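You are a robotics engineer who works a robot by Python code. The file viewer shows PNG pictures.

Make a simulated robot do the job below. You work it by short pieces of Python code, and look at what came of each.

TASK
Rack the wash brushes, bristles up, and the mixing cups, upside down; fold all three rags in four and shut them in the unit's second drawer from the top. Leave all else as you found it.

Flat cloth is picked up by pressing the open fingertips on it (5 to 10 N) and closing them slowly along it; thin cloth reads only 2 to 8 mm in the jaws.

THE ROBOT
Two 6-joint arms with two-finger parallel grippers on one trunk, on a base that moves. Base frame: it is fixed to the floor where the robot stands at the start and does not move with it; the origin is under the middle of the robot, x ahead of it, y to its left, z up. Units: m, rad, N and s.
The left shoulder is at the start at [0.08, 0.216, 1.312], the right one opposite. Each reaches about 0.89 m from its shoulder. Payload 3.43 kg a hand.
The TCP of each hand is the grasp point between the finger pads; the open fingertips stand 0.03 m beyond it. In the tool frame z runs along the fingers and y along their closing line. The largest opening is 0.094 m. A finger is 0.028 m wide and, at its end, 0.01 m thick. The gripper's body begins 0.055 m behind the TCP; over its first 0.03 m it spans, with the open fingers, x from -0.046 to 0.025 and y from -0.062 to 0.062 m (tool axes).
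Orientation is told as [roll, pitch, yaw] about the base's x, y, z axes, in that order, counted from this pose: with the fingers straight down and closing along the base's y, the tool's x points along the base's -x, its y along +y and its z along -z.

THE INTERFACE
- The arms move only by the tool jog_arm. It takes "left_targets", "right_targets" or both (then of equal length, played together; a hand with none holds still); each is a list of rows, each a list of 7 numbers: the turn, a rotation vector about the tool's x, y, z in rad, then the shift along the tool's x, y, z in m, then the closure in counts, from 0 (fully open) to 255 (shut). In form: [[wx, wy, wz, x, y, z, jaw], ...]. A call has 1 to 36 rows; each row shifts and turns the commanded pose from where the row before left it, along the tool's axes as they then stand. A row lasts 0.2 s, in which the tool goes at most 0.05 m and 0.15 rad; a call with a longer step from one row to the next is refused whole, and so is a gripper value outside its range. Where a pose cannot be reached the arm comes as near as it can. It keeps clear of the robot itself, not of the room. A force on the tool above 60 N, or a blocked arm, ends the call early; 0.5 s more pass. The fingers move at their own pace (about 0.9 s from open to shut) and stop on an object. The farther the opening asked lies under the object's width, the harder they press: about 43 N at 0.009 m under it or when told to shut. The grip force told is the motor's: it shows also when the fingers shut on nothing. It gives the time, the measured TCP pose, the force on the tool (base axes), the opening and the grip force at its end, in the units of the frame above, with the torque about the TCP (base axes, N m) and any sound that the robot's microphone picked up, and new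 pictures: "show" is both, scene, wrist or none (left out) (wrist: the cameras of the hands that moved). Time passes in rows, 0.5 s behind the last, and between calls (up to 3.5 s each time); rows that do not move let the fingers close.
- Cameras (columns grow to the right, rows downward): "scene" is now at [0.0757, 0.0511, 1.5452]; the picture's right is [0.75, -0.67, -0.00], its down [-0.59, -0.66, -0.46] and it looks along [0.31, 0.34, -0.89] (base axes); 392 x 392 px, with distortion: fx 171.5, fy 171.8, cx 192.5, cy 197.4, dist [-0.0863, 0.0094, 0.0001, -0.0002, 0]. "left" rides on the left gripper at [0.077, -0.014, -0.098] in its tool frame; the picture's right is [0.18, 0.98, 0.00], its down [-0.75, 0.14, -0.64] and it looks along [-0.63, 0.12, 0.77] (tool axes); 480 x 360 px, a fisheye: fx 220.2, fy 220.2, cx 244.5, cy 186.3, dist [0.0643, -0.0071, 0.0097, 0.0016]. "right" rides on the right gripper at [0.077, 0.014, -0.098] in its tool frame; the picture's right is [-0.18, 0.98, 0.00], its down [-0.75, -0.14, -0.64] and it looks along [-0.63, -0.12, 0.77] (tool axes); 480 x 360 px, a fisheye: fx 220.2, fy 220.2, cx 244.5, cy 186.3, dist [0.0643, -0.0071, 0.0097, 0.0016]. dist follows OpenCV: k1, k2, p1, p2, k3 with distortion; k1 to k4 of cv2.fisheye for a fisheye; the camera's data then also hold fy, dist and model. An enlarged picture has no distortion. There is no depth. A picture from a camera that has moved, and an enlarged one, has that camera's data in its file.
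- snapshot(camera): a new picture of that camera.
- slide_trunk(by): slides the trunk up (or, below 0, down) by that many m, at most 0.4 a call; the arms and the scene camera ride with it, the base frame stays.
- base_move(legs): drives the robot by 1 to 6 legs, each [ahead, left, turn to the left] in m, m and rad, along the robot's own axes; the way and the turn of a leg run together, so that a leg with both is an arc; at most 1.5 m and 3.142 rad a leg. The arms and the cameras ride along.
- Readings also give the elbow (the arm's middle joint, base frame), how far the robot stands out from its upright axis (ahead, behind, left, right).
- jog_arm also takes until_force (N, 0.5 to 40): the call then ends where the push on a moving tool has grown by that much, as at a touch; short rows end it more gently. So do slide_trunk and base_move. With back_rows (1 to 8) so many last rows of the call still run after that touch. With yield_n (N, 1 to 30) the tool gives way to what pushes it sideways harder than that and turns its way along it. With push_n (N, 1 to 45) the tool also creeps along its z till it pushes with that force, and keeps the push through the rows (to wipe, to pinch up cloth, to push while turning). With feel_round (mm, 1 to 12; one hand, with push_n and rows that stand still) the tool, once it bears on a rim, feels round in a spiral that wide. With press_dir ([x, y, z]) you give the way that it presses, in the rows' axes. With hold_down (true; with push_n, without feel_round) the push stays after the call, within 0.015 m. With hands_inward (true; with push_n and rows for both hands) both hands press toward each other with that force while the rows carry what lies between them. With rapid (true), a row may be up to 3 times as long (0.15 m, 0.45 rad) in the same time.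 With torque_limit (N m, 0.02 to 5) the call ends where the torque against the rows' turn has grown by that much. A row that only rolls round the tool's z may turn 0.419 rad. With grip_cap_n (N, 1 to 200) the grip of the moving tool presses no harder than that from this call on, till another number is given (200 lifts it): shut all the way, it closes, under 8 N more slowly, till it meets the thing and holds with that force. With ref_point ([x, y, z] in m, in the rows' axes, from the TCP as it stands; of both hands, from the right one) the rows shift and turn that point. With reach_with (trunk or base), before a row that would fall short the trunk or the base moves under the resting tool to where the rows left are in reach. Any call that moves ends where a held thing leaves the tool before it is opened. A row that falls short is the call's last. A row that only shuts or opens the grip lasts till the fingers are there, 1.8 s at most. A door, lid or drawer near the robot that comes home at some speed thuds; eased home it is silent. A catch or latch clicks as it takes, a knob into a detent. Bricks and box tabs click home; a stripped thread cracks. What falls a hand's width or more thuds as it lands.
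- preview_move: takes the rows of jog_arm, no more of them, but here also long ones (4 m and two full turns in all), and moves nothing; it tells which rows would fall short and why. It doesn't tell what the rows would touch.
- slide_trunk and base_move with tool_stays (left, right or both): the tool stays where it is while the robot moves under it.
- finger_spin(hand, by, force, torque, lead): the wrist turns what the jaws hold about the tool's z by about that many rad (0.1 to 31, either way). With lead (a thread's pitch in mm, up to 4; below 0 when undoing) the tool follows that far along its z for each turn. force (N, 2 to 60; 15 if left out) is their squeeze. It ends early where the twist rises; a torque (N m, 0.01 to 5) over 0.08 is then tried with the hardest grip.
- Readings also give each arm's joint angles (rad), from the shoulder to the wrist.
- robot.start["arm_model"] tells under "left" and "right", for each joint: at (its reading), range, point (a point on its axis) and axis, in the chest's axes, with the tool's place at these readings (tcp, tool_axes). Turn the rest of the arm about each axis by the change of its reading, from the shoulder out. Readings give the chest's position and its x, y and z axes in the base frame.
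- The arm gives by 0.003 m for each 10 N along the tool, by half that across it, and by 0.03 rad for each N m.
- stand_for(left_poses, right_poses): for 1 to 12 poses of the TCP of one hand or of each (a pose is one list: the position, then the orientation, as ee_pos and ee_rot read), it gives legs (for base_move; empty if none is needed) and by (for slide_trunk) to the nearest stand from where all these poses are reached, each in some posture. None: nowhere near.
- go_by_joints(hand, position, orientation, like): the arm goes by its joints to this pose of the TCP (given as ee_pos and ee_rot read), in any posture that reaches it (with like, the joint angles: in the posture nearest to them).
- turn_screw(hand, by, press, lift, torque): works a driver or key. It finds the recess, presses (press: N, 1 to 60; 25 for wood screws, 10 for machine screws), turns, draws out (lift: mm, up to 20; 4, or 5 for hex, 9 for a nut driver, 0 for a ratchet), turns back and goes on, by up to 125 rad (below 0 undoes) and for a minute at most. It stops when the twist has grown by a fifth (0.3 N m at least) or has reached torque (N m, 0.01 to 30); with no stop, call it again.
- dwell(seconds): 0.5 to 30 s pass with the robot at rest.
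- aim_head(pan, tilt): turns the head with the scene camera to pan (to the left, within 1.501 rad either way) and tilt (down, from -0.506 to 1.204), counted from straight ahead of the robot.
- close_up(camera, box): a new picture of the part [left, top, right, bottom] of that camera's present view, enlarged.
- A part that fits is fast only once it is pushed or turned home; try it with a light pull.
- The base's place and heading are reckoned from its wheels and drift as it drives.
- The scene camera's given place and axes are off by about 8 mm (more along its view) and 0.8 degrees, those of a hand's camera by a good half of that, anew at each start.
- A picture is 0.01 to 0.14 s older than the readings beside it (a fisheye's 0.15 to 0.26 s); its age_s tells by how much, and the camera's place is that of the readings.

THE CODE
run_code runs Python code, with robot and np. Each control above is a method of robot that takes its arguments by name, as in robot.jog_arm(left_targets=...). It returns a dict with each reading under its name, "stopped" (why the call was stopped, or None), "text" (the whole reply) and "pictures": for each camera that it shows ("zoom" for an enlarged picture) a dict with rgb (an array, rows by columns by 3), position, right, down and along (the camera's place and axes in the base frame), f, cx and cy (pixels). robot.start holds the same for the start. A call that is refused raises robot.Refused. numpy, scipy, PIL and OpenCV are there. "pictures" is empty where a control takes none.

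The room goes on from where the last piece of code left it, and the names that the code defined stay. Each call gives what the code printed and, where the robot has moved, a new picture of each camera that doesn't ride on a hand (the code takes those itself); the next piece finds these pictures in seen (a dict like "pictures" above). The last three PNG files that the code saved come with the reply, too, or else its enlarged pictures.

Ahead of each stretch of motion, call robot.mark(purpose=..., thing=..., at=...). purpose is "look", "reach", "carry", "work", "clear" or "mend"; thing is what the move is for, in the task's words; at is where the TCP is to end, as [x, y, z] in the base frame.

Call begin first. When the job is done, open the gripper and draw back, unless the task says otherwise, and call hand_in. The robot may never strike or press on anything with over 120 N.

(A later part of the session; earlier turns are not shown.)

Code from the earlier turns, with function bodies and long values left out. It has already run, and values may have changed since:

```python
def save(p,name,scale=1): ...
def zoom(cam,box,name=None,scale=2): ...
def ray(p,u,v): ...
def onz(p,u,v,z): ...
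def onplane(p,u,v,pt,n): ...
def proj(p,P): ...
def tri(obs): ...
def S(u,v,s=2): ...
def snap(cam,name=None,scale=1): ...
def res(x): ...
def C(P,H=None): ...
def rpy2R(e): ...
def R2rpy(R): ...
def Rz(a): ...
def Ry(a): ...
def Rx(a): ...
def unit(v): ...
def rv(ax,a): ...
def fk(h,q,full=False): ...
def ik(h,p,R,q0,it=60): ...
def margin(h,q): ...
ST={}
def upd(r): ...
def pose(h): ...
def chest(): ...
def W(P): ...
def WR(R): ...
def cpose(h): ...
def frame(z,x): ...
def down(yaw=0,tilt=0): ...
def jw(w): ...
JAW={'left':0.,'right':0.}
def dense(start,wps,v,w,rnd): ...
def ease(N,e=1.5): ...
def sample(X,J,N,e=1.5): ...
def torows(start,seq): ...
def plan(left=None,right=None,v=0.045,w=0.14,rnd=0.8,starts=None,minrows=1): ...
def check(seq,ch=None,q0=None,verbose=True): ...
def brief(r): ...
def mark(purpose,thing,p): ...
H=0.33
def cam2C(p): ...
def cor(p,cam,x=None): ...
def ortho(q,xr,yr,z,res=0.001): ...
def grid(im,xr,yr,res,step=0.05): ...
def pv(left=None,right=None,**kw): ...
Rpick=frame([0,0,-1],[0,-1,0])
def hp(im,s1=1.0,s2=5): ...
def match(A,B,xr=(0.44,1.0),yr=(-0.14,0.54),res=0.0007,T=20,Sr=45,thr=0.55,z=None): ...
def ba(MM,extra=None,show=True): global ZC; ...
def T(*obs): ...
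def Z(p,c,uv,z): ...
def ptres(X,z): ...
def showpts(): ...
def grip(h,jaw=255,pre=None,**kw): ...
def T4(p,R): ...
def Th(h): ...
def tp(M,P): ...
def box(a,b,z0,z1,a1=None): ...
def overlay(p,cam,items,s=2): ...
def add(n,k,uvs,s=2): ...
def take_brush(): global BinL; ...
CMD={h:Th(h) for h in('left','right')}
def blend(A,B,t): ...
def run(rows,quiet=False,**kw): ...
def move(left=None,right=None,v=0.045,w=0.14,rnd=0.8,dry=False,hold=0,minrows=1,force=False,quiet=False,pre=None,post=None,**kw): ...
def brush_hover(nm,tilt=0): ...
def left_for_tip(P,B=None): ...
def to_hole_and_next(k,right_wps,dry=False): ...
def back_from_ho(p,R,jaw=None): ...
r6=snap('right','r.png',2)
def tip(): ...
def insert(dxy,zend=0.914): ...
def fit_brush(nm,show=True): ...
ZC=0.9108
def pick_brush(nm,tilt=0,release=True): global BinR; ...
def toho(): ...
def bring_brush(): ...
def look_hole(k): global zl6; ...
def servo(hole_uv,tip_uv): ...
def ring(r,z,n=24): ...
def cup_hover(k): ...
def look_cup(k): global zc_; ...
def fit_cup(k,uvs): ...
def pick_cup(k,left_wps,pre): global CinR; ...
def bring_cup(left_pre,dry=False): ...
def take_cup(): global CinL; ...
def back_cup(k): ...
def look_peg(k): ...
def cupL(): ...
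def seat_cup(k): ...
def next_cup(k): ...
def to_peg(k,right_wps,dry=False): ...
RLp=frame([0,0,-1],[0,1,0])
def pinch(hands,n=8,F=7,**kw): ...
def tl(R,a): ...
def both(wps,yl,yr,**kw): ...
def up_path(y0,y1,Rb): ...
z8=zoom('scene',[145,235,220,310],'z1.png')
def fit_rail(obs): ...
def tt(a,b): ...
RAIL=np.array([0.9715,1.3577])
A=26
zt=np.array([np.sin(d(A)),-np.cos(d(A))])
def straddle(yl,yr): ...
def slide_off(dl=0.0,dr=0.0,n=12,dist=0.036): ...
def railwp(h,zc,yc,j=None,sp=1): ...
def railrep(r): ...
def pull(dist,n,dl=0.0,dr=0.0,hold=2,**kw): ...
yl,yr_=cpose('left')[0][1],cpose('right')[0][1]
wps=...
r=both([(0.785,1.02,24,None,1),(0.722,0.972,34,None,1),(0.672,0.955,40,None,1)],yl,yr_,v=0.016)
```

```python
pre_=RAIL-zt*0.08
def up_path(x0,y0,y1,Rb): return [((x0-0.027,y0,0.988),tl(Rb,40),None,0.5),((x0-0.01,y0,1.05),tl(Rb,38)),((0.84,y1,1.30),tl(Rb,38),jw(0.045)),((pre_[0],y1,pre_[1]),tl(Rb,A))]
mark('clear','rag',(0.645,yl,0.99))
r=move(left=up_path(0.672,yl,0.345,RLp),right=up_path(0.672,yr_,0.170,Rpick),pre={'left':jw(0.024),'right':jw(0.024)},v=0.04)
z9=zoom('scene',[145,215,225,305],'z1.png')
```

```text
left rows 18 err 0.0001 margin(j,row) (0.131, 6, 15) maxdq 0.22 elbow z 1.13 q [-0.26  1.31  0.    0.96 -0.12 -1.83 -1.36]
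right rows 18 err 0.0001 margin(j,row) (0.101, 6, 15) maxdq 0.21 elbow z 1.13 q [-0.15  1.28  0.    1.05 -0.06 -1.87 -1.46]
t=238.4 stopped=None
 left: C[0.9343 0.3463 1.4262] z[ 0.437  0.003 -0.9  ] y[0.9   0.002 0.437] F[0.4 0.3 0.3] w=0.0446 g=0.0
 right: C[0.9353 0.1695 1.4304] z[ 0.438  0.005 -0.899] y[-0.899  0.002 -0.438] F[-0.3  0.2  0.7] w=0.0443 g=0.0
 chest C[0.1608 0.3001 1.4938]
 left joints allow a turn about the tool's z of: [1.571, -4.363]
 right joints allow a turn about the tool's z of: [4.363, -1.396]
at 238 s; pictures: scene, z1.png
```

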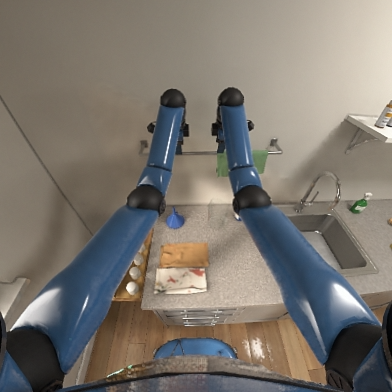

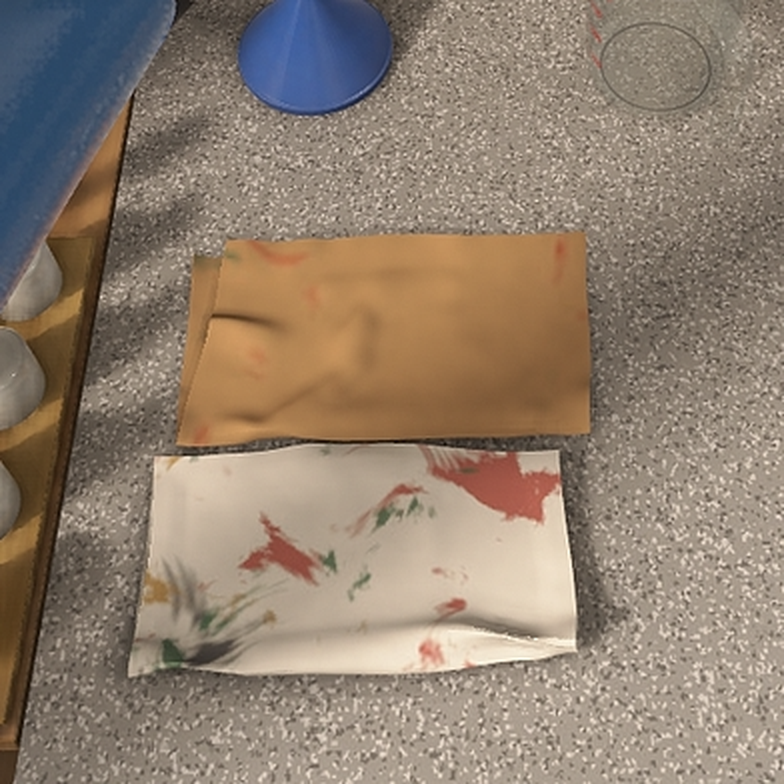

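```python
def drive(dx,dy,**kw):
    x,y,th=ST['robot x, y, heading']; loc=Rz(H-th)@np.array([dx,dy,0])
    r=upd(robot.base_move(legs=[[float(loc[0]),float(loc[1]),0.0]],**kw))
    for h in CMD: CMD[h]=Th(h)
    brief(r); print(r['robot x, y, heading'],r['stands out']); return r
mark('reach','rag',(0.935,0.146,1.427))
r=drive(0,-0.20)
```

```text
t=240.3 stopped=None
 left: C[0.9351 0.1506 1.426 ] z[ 0.438 -0.003 -0.899] y[0.899 0.001 0.438] F[-0.3  0.2 -0.1] w=0.0446 g=0.1
 right: C[ 0.9326 -0.0242  1.4293] z[ 0.438 -0.003 -0.899] y[-0.899  0.002 -0.438] F[-0.3  0.6  0.1] w=0.0443 g=0.0
 chest C[0.1605 0.1076 1.4915]
[0.1154, 0.1471, 0.312] [0.818, 0.41, 0.331, 0.339]
at 240 s; pictures: scene
```

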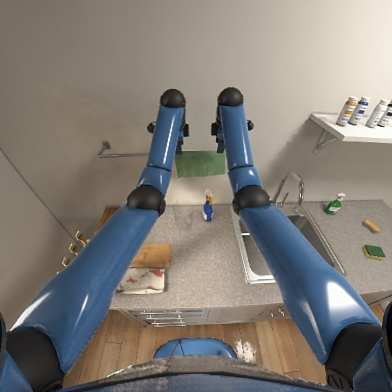

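```python
r=upd(robot.dwell(seconds=0.5)); brief(r)
for h in CMD: CMD[h]=Th(h)
zl8=zoom('left',[170,0,330,160],'z1.png'); zr8=zoom('right',[180,0,340,160],'z2.png'); zs8=zoom('scene',[100,120,255,200],'z3.png',3)
```

```text
t=240.8 stopped=None
 left: C[0.9319 0.143  1.427 ] z[ 0.437 -0.001 -0.9  ] y[ 0.9   -0.002  0.437] F[ 0.2  0.3 -0.1] w=0.0446 g=0.1
 right: C[ 0.9332 -0.0319  1.4287] z[ 0.439  0.001 -0.898] y[-0.898  0.007 -0.439] F[ 0.5 -1.1 -0.7] w=0.0443 g=0.0
 chest C[0.1597 0.1013 1.4925]
 left_mean force: [0.19, -0.14, 0.12]
 right_mean force: [-0.07, 0.01, 0.26]
at 241 s; pictures: scene, z1.png, z2.png, z3.png
```

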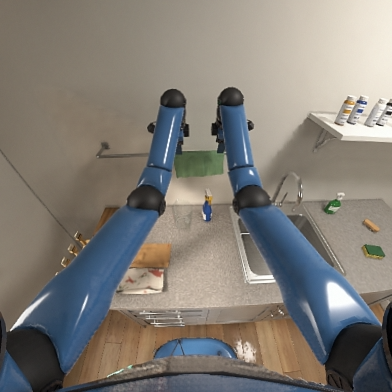

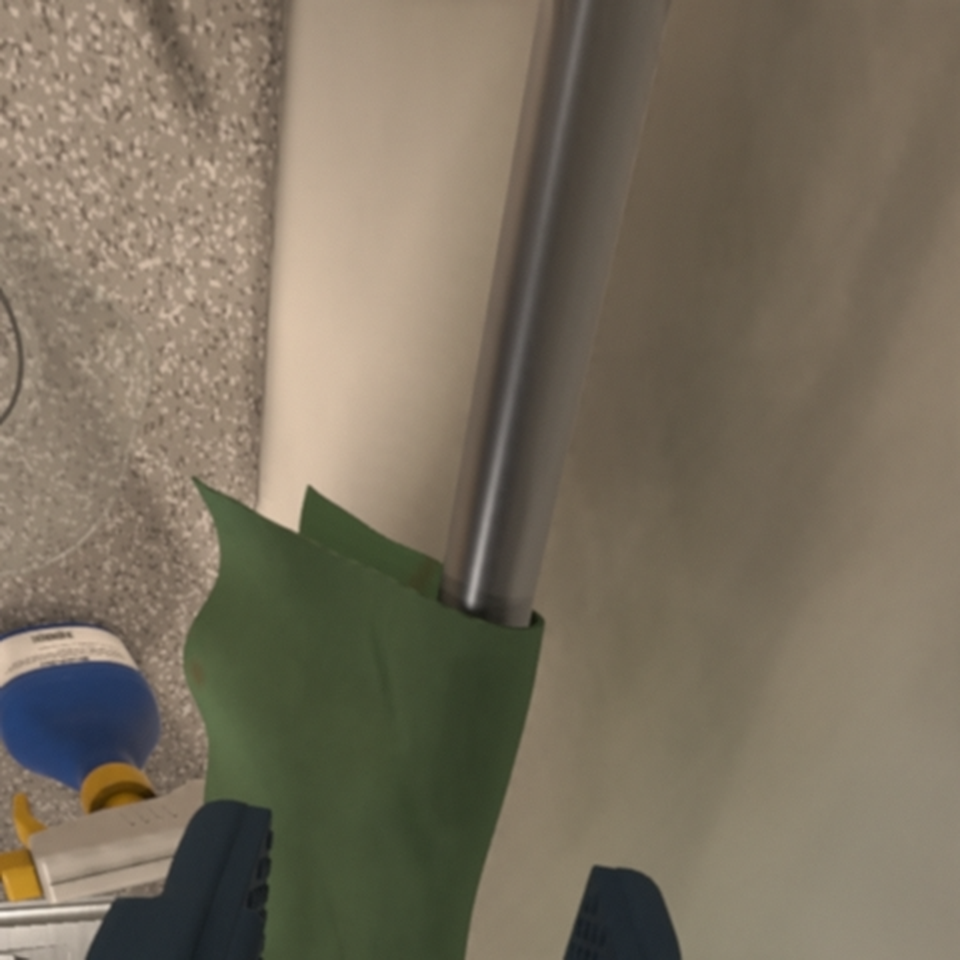

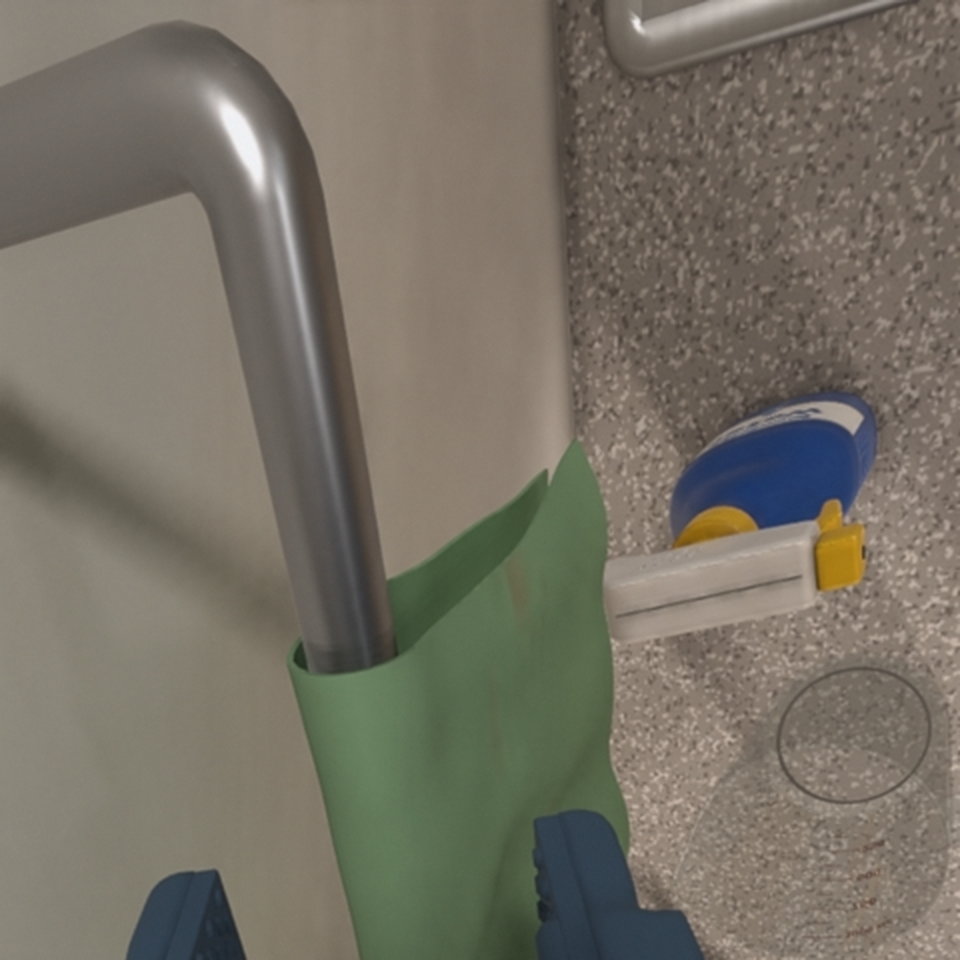

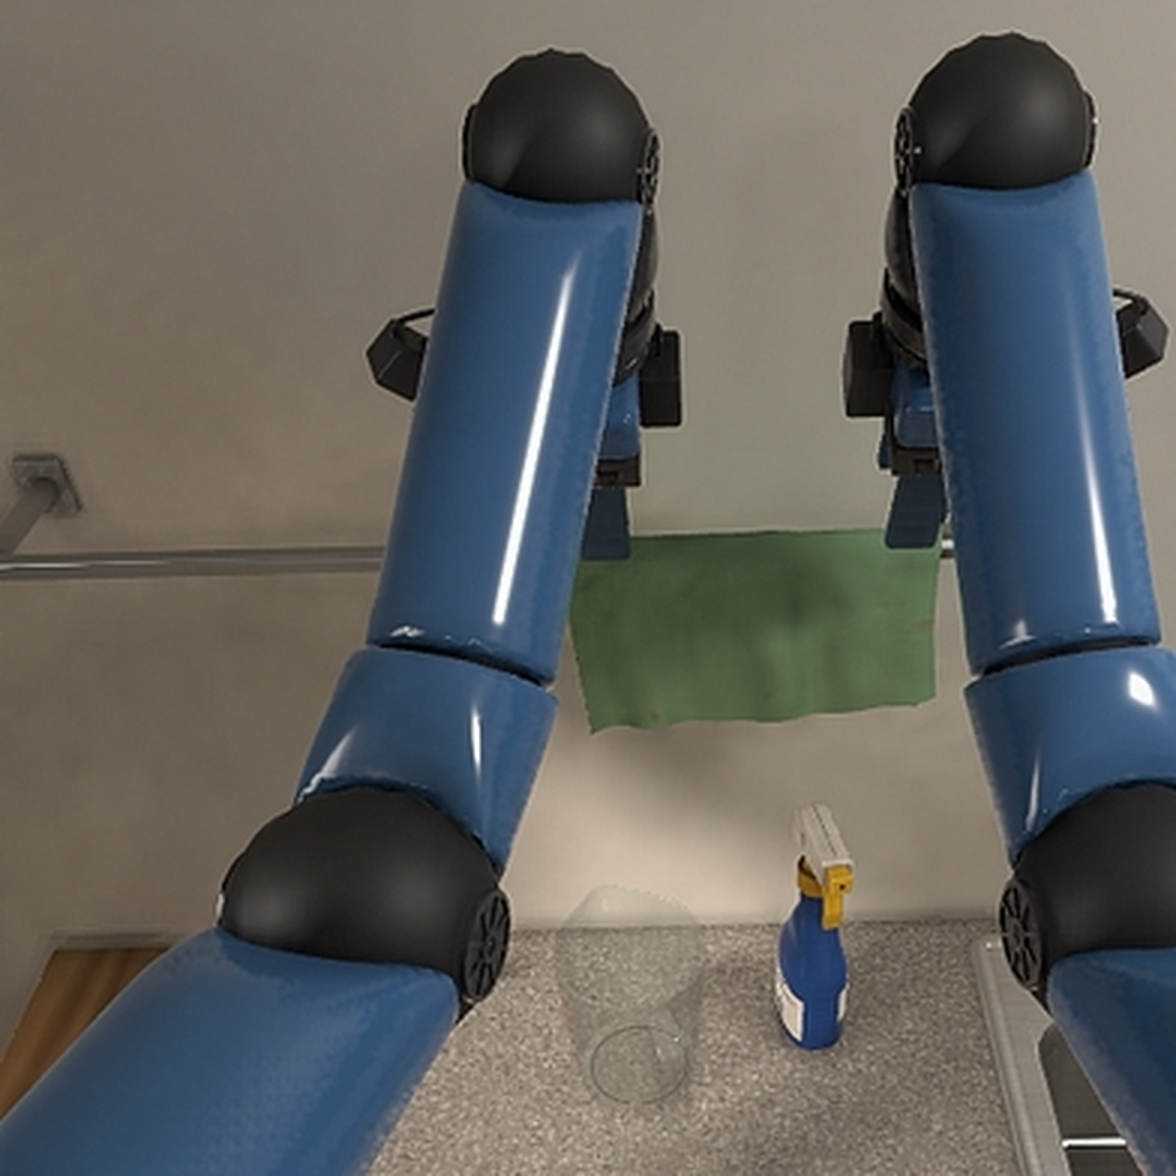

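```python
def railx(p,c,pairs):
    out=[]
    for a,b in pairs:
        o,d1=ray(cor(p,c),*S(*a)); _,d2=ray(cor(p,c),*S(*b)); dd=unit(d1+d2); P=o+dd*(1.3577-o[2])/dd[2]; out.append(P)
    return np.array(out)
print(railx(zl8,'left',[((539,20),(664,40)),((444,570),(535,590))])); print(railx(zr8,'right',[((213,240),(328,220)),((298,630),(393,615))]))
print(onz(cor(zl8,'left'),*S(490,623),1.3667),onz(cor(zr8,'right'),*S(350,672),1.3667))
print(tri([(cor(zl8,'left'),*S(194,478)),(cor(zs8,'scene'),*S(592,733,3))]))
print(tri([(cor(zr8,'right'),*S(577,438)),(cor(zs8,'scene'),*S(935,697,3))]))
print(tri([(cor(zr8,'right'),*S(548,469)),(cor(zs8,'scene'),*S(917,707,3))]))
print('spray',tri([(cor(zr8,'right'),*S(864,553)),(cor(zs8,'scene'),*S(844,886,3))]))
```

```text
[[0.969  0.247  1.3577]
 [0.9688 0.1835 1.3577]]
[[ 0.9684 -0.1131  1.3577]
 [ 0.9687 -0.0617  1.3577]]
[0.9651 0.1795 1.3667] [ 0.9641 -0.0566  1.3667]
(array([0.9554, 0.1679, 1.2285]), [0.0013157161735973882, 0.0013157161735972943])
(array([ 0.9642, -0.0669,  1.2462]), [0.00085505341670077, 0.0008550534167006949])
(array([ 0.9785, -0.0585,  1.2275]), [0.0004069674880604832, 0.0004069674880605998])
spray (array([ 0.9076, -0.0067,  1.1245]), [0.0004846595090712371, 0.00048465950907133275])
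at 241 s; pictures: none, as the robot has not moved
```

```python
RAIL=np.array([0.9687,1.3577]); YY={'left':0.150,'right':-0.028}
mark('reach','rag',railwp('left',0.002,0)[0])
r=move(left=[railwp('left',0.045,0,jw(0.038)),railwp('left',0.015,0)],right=[railwp('right',0.045,-0.004,jw(0.036)),railwp('right',0.015,-0.005),railwp('right',0.014,-0.0088,None,0.2)],v=0.012,rnd=0.3,hold=2,grip_cap_n=200,quiet=True)
railrep(r); zoom('right',[170,50,320,200],'z2.png')
```

```text
left zc 0.0152 yc -0.0019 F along -0.1 far -0.0 w 0.0386 g 0.0
right zc 0.0148 yc -0.0090 F along -0.0 far -0.2 w 0.0363 g 0.0
at 244 s; pictures: scene, z2.png
```

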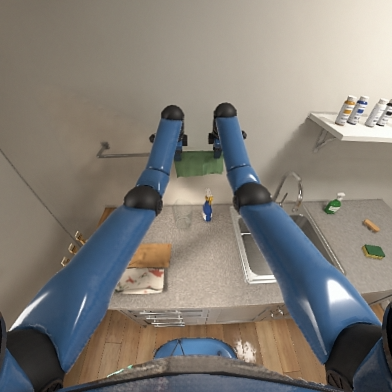

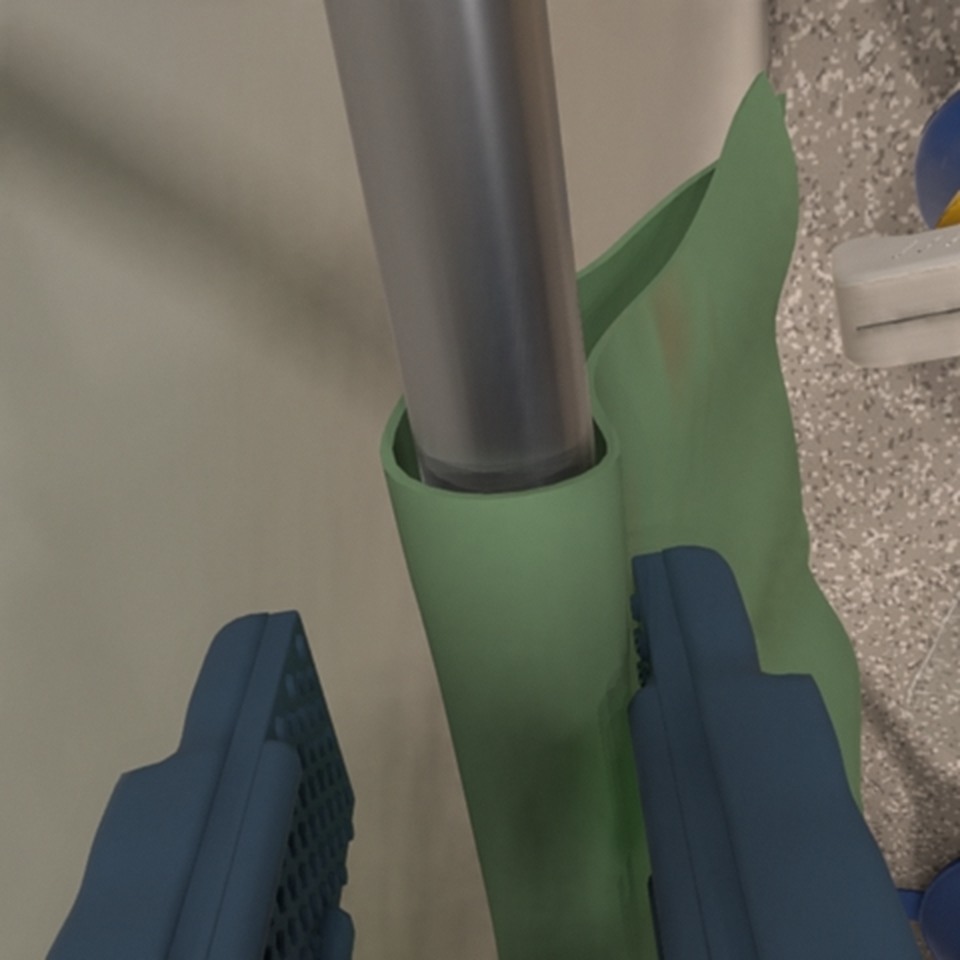

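```python
jl,jr=int(JAW['left']),int(JAW['right'])
rows={'left':[[0,0,0,0,-0.0015,0,jl]]+[[0,0,0,0,0,0.013/5,jl]]*5+[[0,0,0,0,0,0,jl]]*2,'right':[[0,0,0,0,-0.0011,0,jr]]+[[0,0,0,0,0,0.013/5,jr]]*5+[[0,0,0,0,0,0,jr]]*2}
mark('work','rag',railwp('left',0.002,0)[0])
r=run(rows,quiet=True); railrep(r)
zl9=zoom('left',[150,40,330,220],'z1.png'); zr9=zoom('right',[170,40,350,220],'z2.png'); zs9=zoom('scene',[160,135,240,195],'z3.png',3)
```

```text
left zc 0.0024 yc 0.0001 F along 0.0 far -0.1 w 0.0386 g 0.0
right zc 0.0010 yc -0.0076 F along -0.6 far -4.9 w 0.0371 g 2.7
at 247 s; pictures: scene, z1.png, z2.png, z3.png
```

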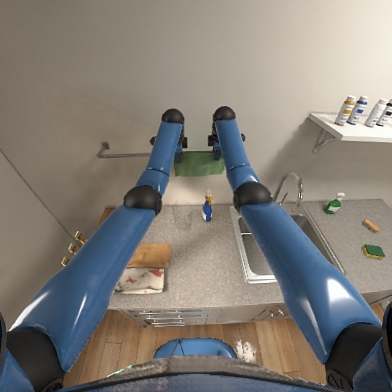

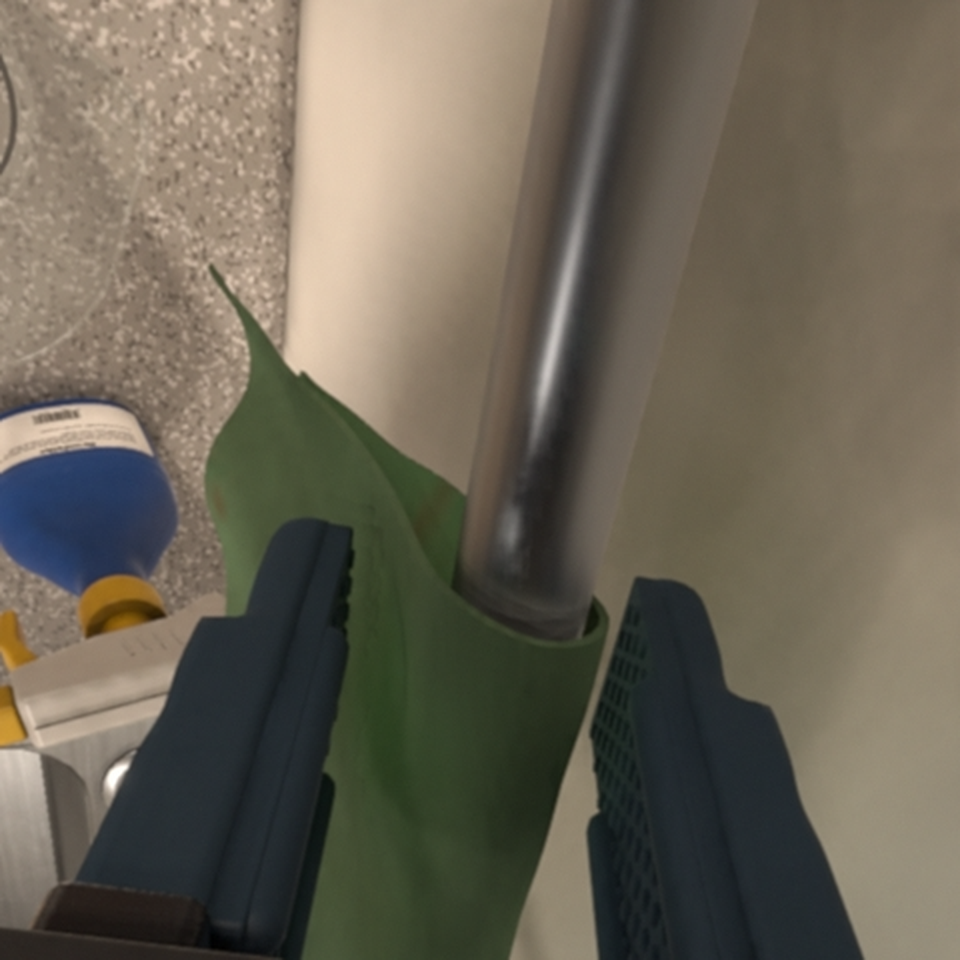

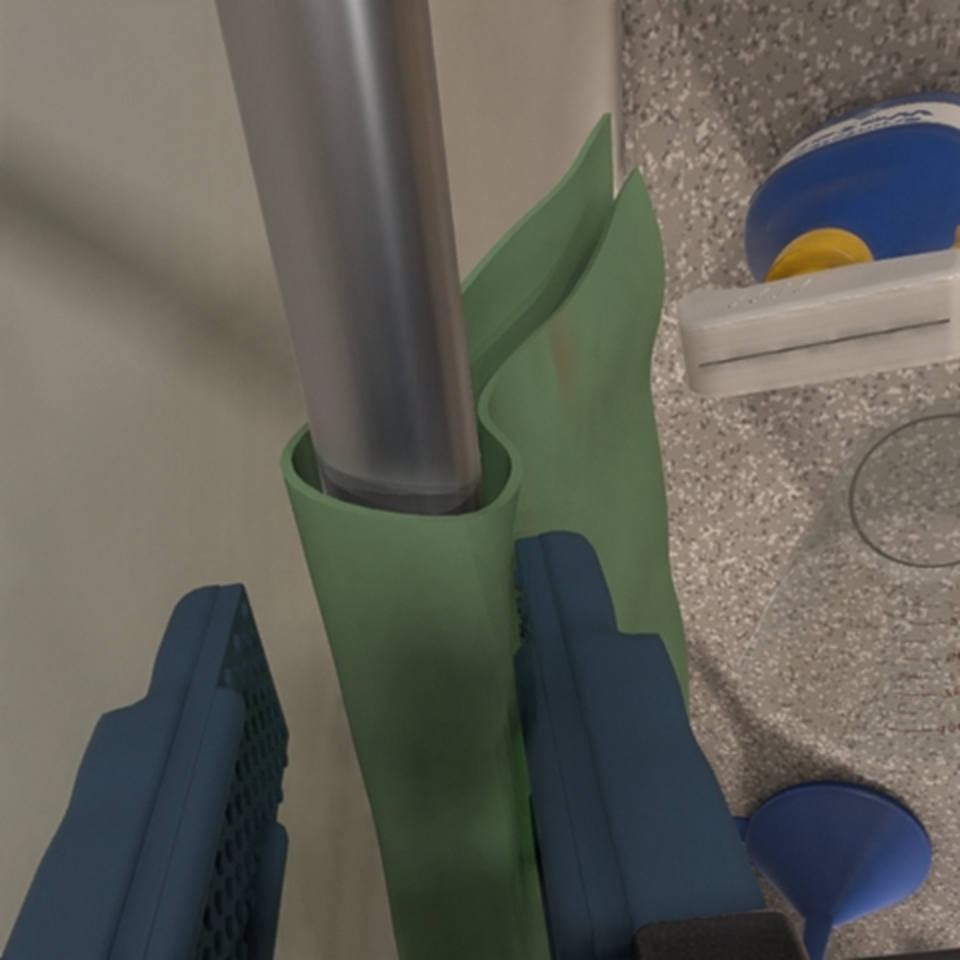

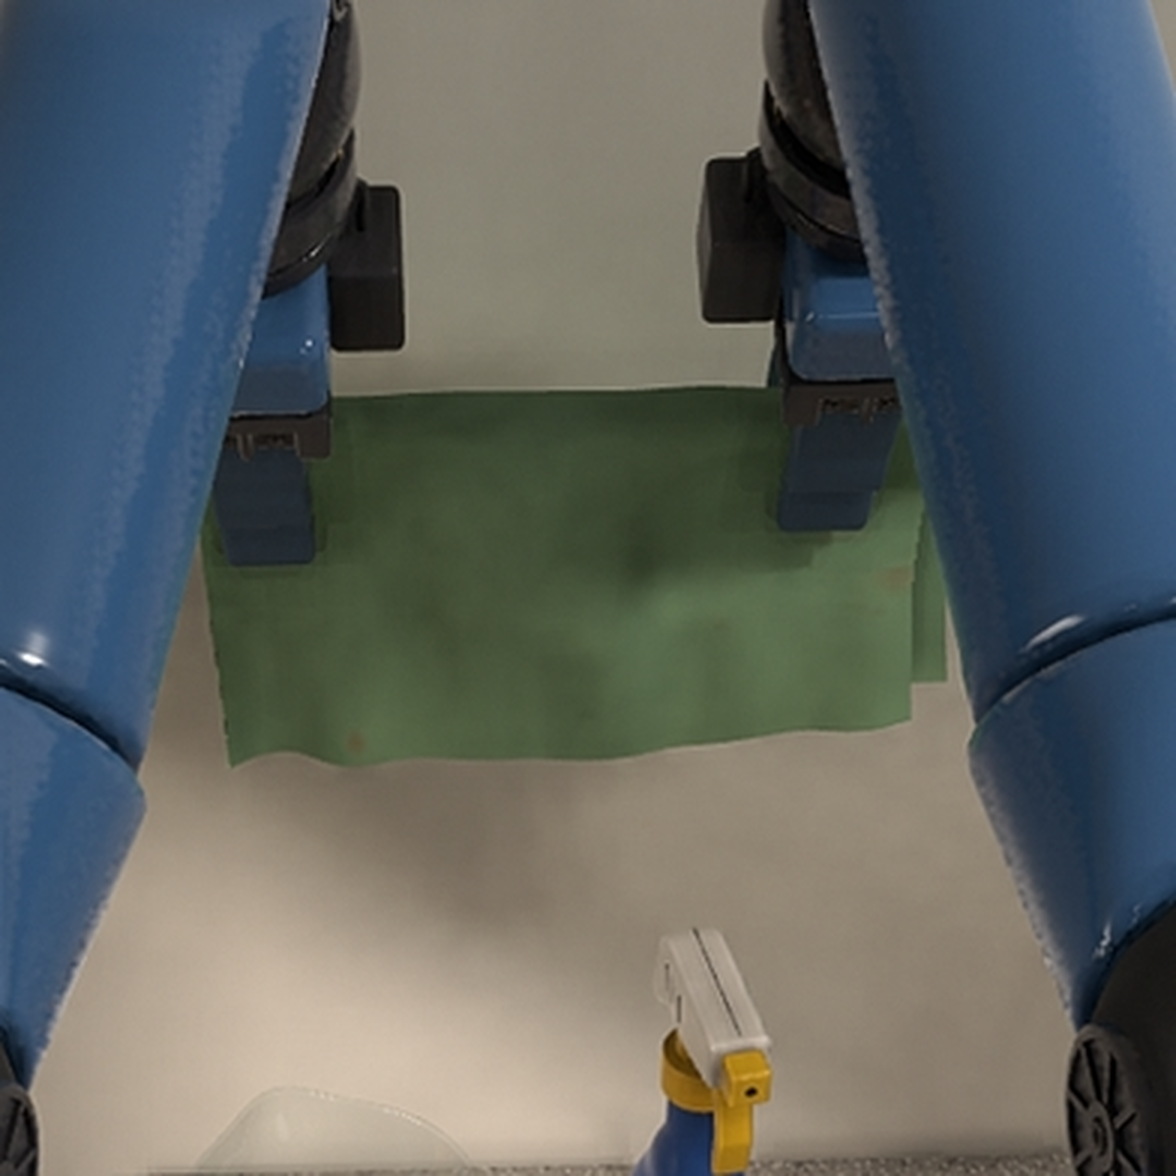

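```python
rows={'left':[[0,0,0,0,0,0,jl],[0,0,0,0,0,0,255]]+[[0,0,0,0,0,0,255]]*6,'right':[[0,0,0,0,0.0088,0,jr],[0,0,0,0,0,0,255]]+[[0,0,0,0,0,0,255]]*6}
mark('work','rag',railwp('left',0.002,0)[0])
r=run(rows,quiet=True,grip_cap_n=12); railrep(r)
```

```text
left zc 0.0018 yc -0.0006 F along -0.0 far 1.6 w 0.0229 g 9.0
right zc 0.0032 yc -0.0011 F along -1.6 far -1.2 w 0.0229 g 11.8
at 250 s; pictures: scene
```

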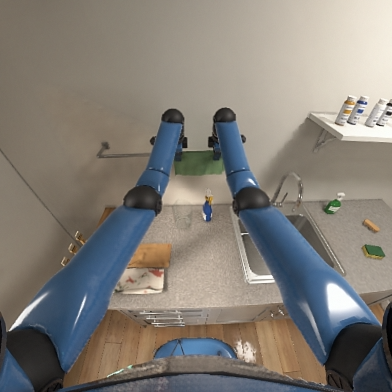

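```python
r=pull((0.0255,0.0245),10,0.0002,-0.0002,hold=0)
r=pull((0.009,0.009),9,hold=5)
zl9=zoom('left',[170,70,320,220],'z1.png'); zr9=zoom('right',[170,70,320,220],'z2.png')
```

```text
None
left zc 0.0239 yc -0.0017 F along 3.5 far -0.8 w 0.0189 g 8.8
right zc 0.0225 yc -0.0008 F along 4.1 far -2.8 w 0.0185 g 10.8
None
left zc 0.0397 yc -0.0000 F along -2.5 far 2.1 w 0.0113 g 8.6
right zc 0.0377 yc -0.0009 F along -2.5 far -1.1 w 0.0144 g 8.6
at 256 s; pictures: scene, z1.png, z2.png
```

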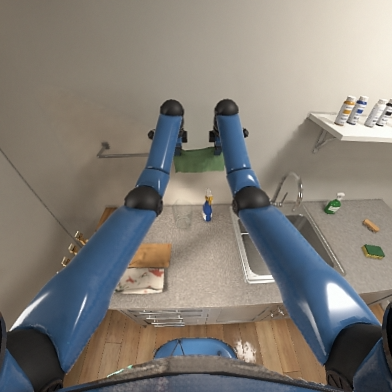

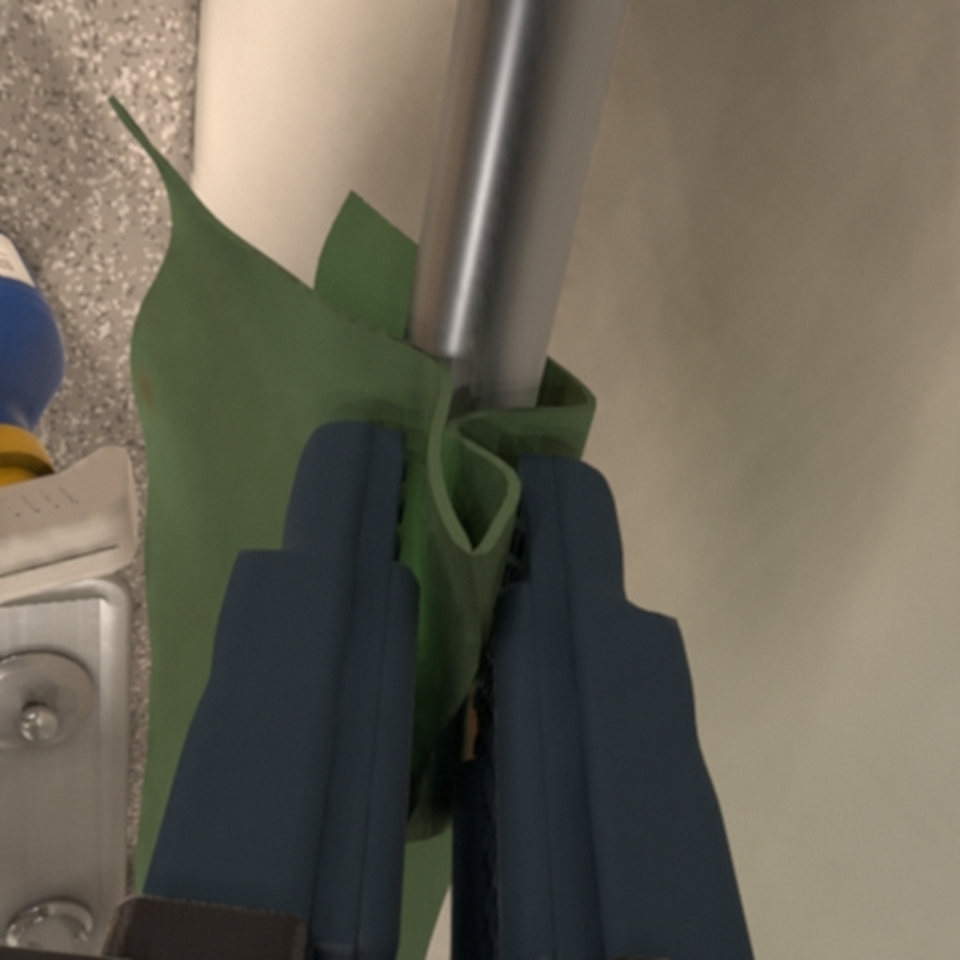

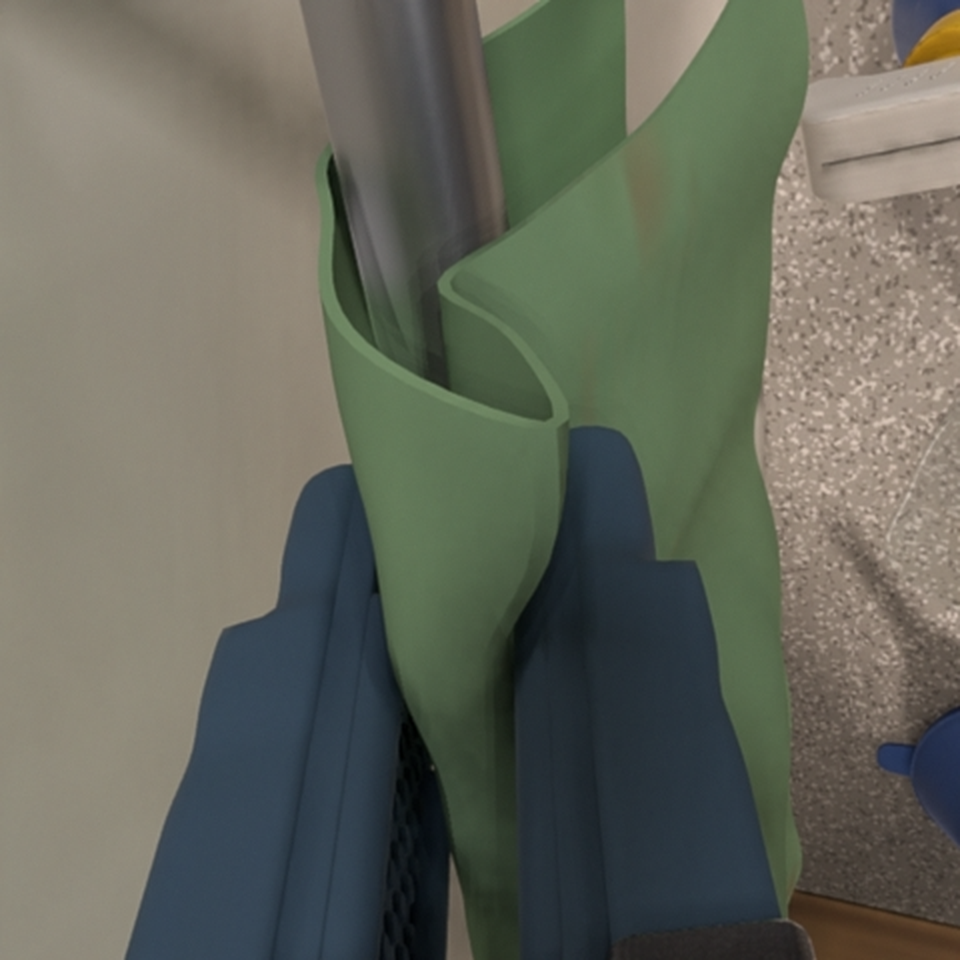

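```python
r=run({h:[[0,0,0,0,0,0,255]]*4 for h in('left','right')},quiet=True,grip_cap_n=200); railrep(r)
assert 0.002<r['left_width']<0.011 and 0.002<r['right_width']<0.011
yl,yr_=cpose('left')[0][1],cpose('right')[0][1]
CMD['left']=Th('left'); CMD['right']=Th('right')
wps=[(0.927,1.44,31,None,0.6),(0.87,1.44,44,None,0.8),(0.795,1.31,46,None,1),(0.70,1.13,32,None,1),(0.665,1.05,22,None,0.8)]
mark('carry','rag',(0.665,yl,1.05))
r=both(wps,yl,yr_,v=0.025)
snap('left','l.png',2); snap('right','r.png',2); z=zoom('scene',[160,220,240,300],'z1.png')
```

```text
left zc 0.0413 yc 0.0021 F along -4.3 far 2.1 w 0.0067 g 24.4
right zc 0.0424 yc -0.0009 F along -6.0 far 1.0 w 0.0076 g 33.5
left rows 27 err 0.0001 margin(j,row) (0.127, 6, 5) maxdq 0.16 elbow z 1.14 q [-0.42  0.12  0.    1.89 -0.16 -1.66 -1.17]
right rows 27 err 0.0001 margin(j,row) (0.109, 6, 5) maxdq 0.16 elbow z 1.13 q [-0.27  0.08  0.    1.95 -0.09 -1.65 -1.35]
t=263.3 stopped=None
 left: C[0.6652 0.1509 1.0482] z[ 0.365  0.002 -0.931] y[0.931 0.001 0.365] F[-0.6  0.8 -1.1] w=0.0067 g=24.2
 right: C[ 0.666  -0.0242  1.0447] z[ 0.367 -0.002 -0.93 ] y[-0.93   0.001 -0.367] F[ 0.4  0.1 -0.2] w=0.0069 g=30.2
 chest C[0.1595 0.1027 1.4926]
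 left joints allow a turn about the tool's z of: [1.745, -4.189]
 right joints allow a turn about the tool's z of: [4.363, -1.571]
at 264 s; pictures: scene, l.png, r.png, z1.png
```

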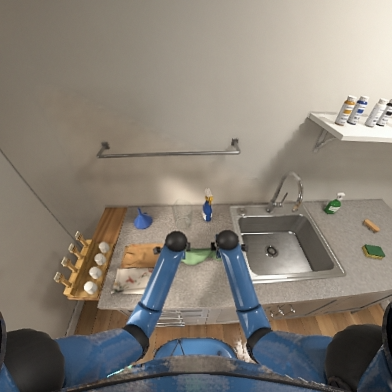

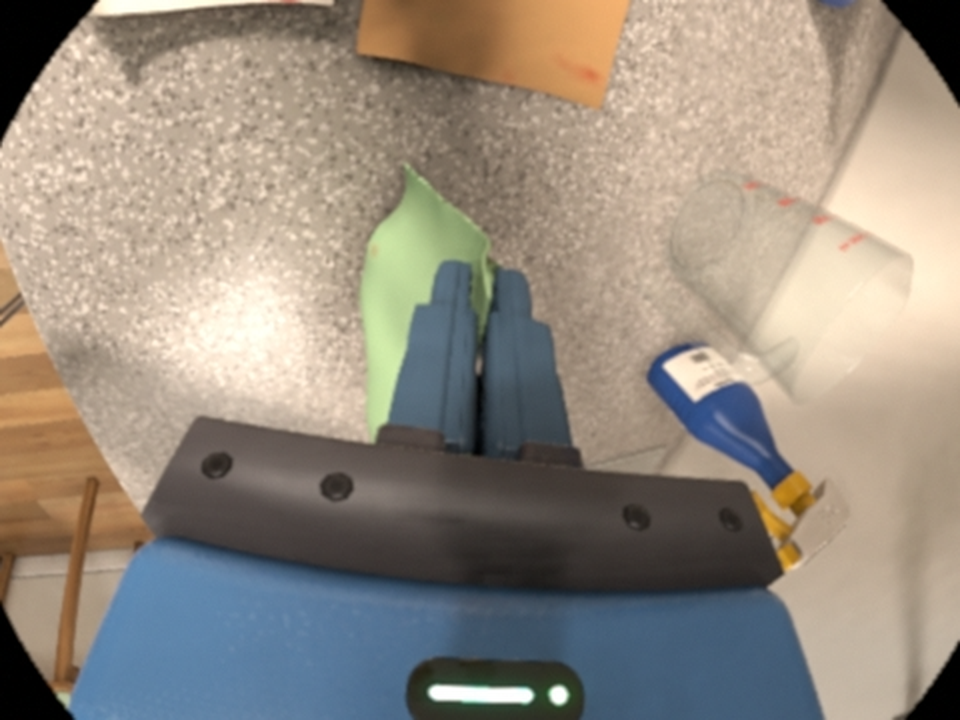

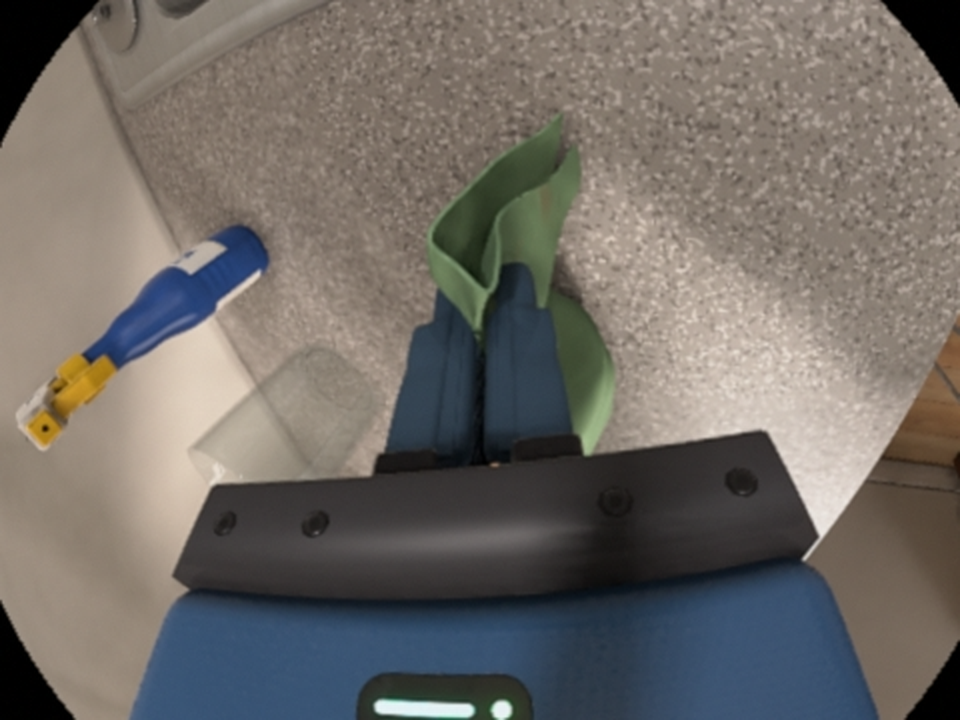

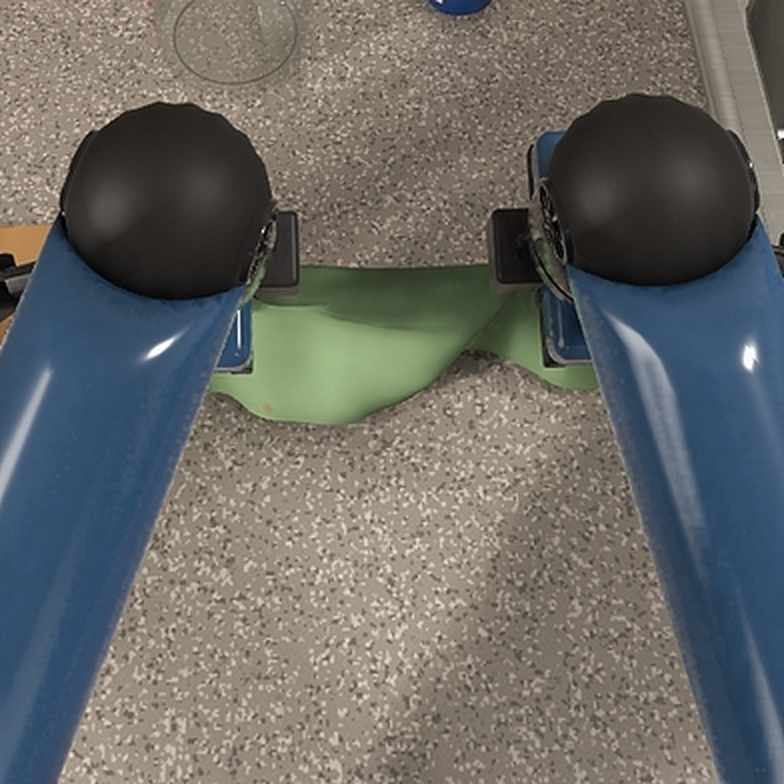

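```python
mark('work','rag',(0.522,yl,0.955))
r=both([(0.655,1.034,24,None,1),(0.595,1.0,30,None,1),(0.548,0.966,35,None,1),(0.522,0.955,38,None,1)],yl,yr_,v=0.015)
snap('left','l.png',2); snap('right','r.png',2); z=zoom('scene',[160,235,240,315],'z1.png')
```

```text
left rows 13 err 0.0000 margin(j,row) (0.368, 6, 0) maxdq 0.08 elbow z 1.13 q [-0.8  -0.36  0.    1.97 -0.51 -1.17 -0.65]
right rows 13 err 0.0000 margin(j,row) (0.384, 6, 0) maxdq 0.07 elbow z 1.13 q [-0.53 -0.48  0.    2.05 -0.37 -1.   -0.95]
t=266.7 stopped=None
 left: C[0.5219 0.1539 0.9549] z[ 0.608  0.001 -0.794] y[ 0.794 -0.001  0.608] F[ 0.8 -0.3 -0.7] w=0.0067 g=24.3
 right: C[ 0.5225 -0.026   0.9524] z[ 0.609  0.003 -0.793] y[-0.793  0.004 -0.609] F[0.4 0.3 0.2] w=0.0069 g=30.5
 chest C[0.1594 0.1027 1.4926]
 left joints allow a turn about the tool's z of: [2.269, -3.665]
 right joints allow a turn about the tool's z of: [3.84, -1.92]
at 267 s; pictures: scene, l.png, r.png, z1.png
```

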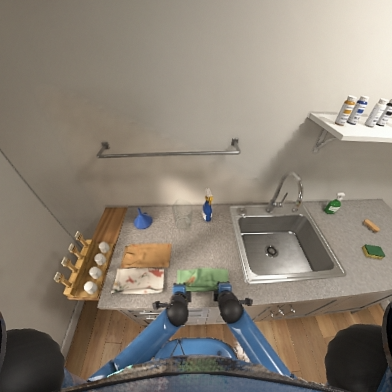

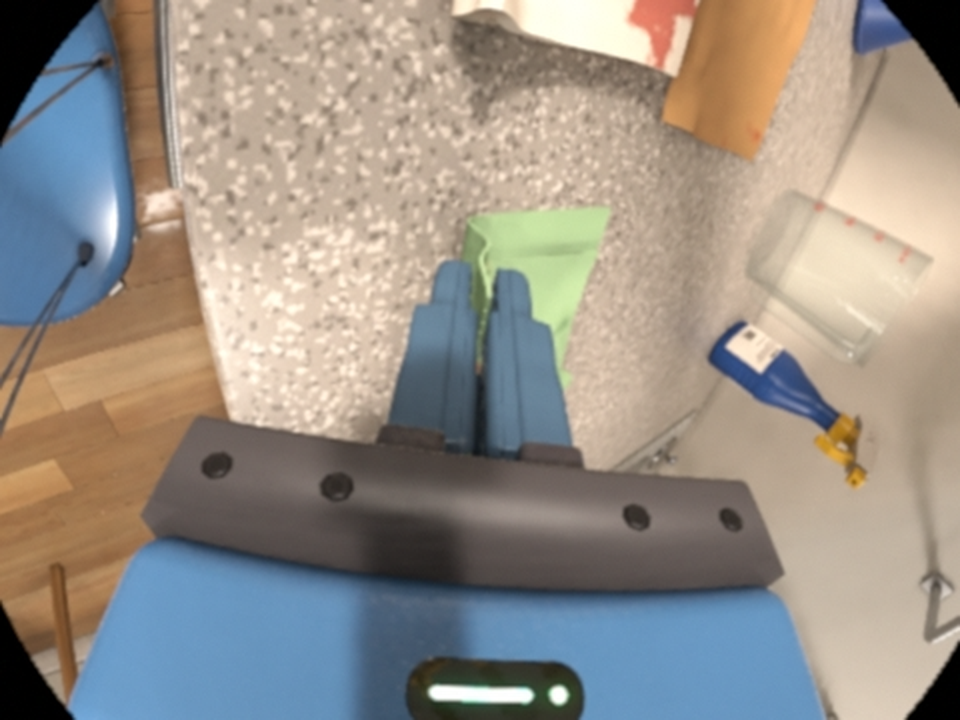

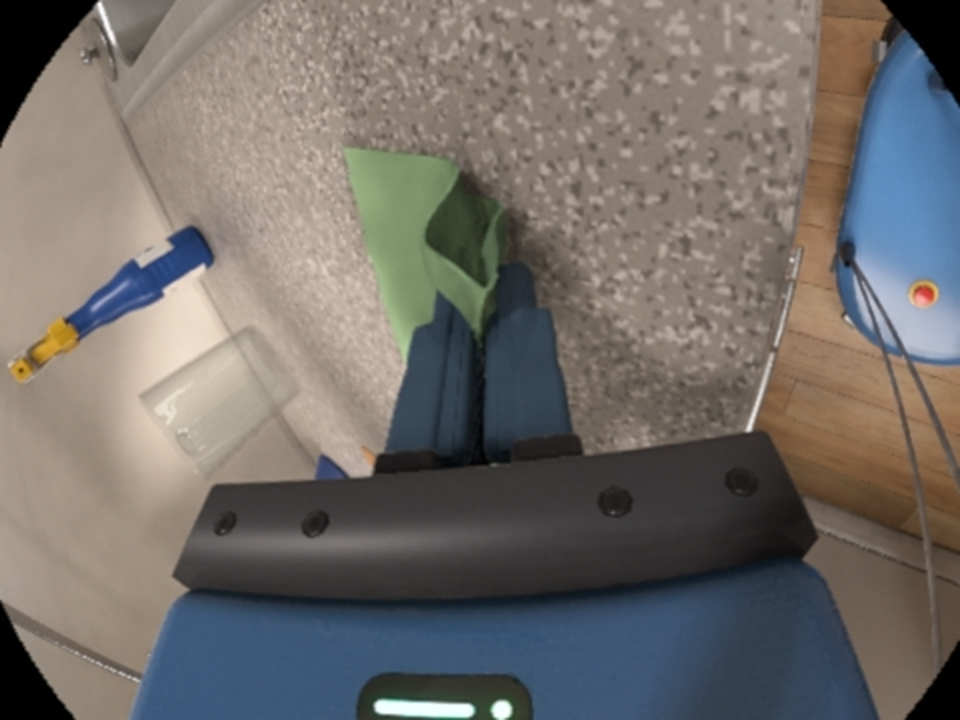

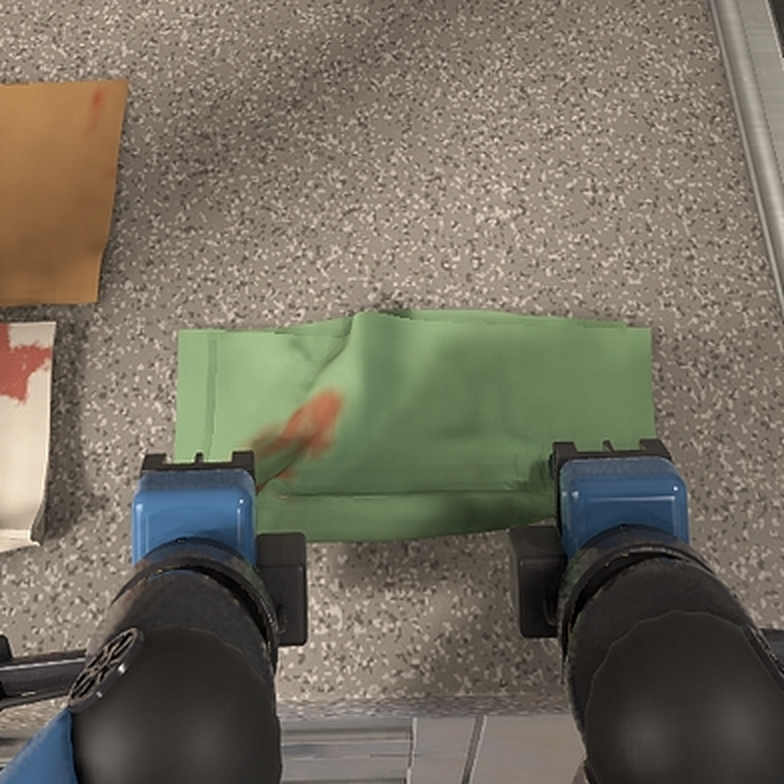

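```python
zbl=zoom('left',[5,90,110,260],'z1.png'); zbr=zoom('right',[370,90,478,260],'z2.png'); zdr=zoom('scene',[125,290,205,370],'z3.png')
for uv in [(868,210),(958,288),(862,280),(958,408)]:
    o,dd=ray(cor(r6,'right'),*S(*uv)); c=np.array([0.161,0.30]); v=dd[:2]/np.linalg.norm(dd[:2]); w_=c-o[:2]; t=w_@v/np.linalg.norm(dd[:2]); print(np.cross(v,w_), (o+t*dd))
```

```text
-0.13326736265782432 [0.0939 0.1849 0.5028]
-0.11498749660690263 [0.1002 0.2024 0.7177]
-0.03527778920267399 [0.1387 0.2727 0.5668]
-0.004257036963917271 [0.1582 0.2968 0.8282]
at 267 s; pictures: z1.png, z2.png, z3.png
```

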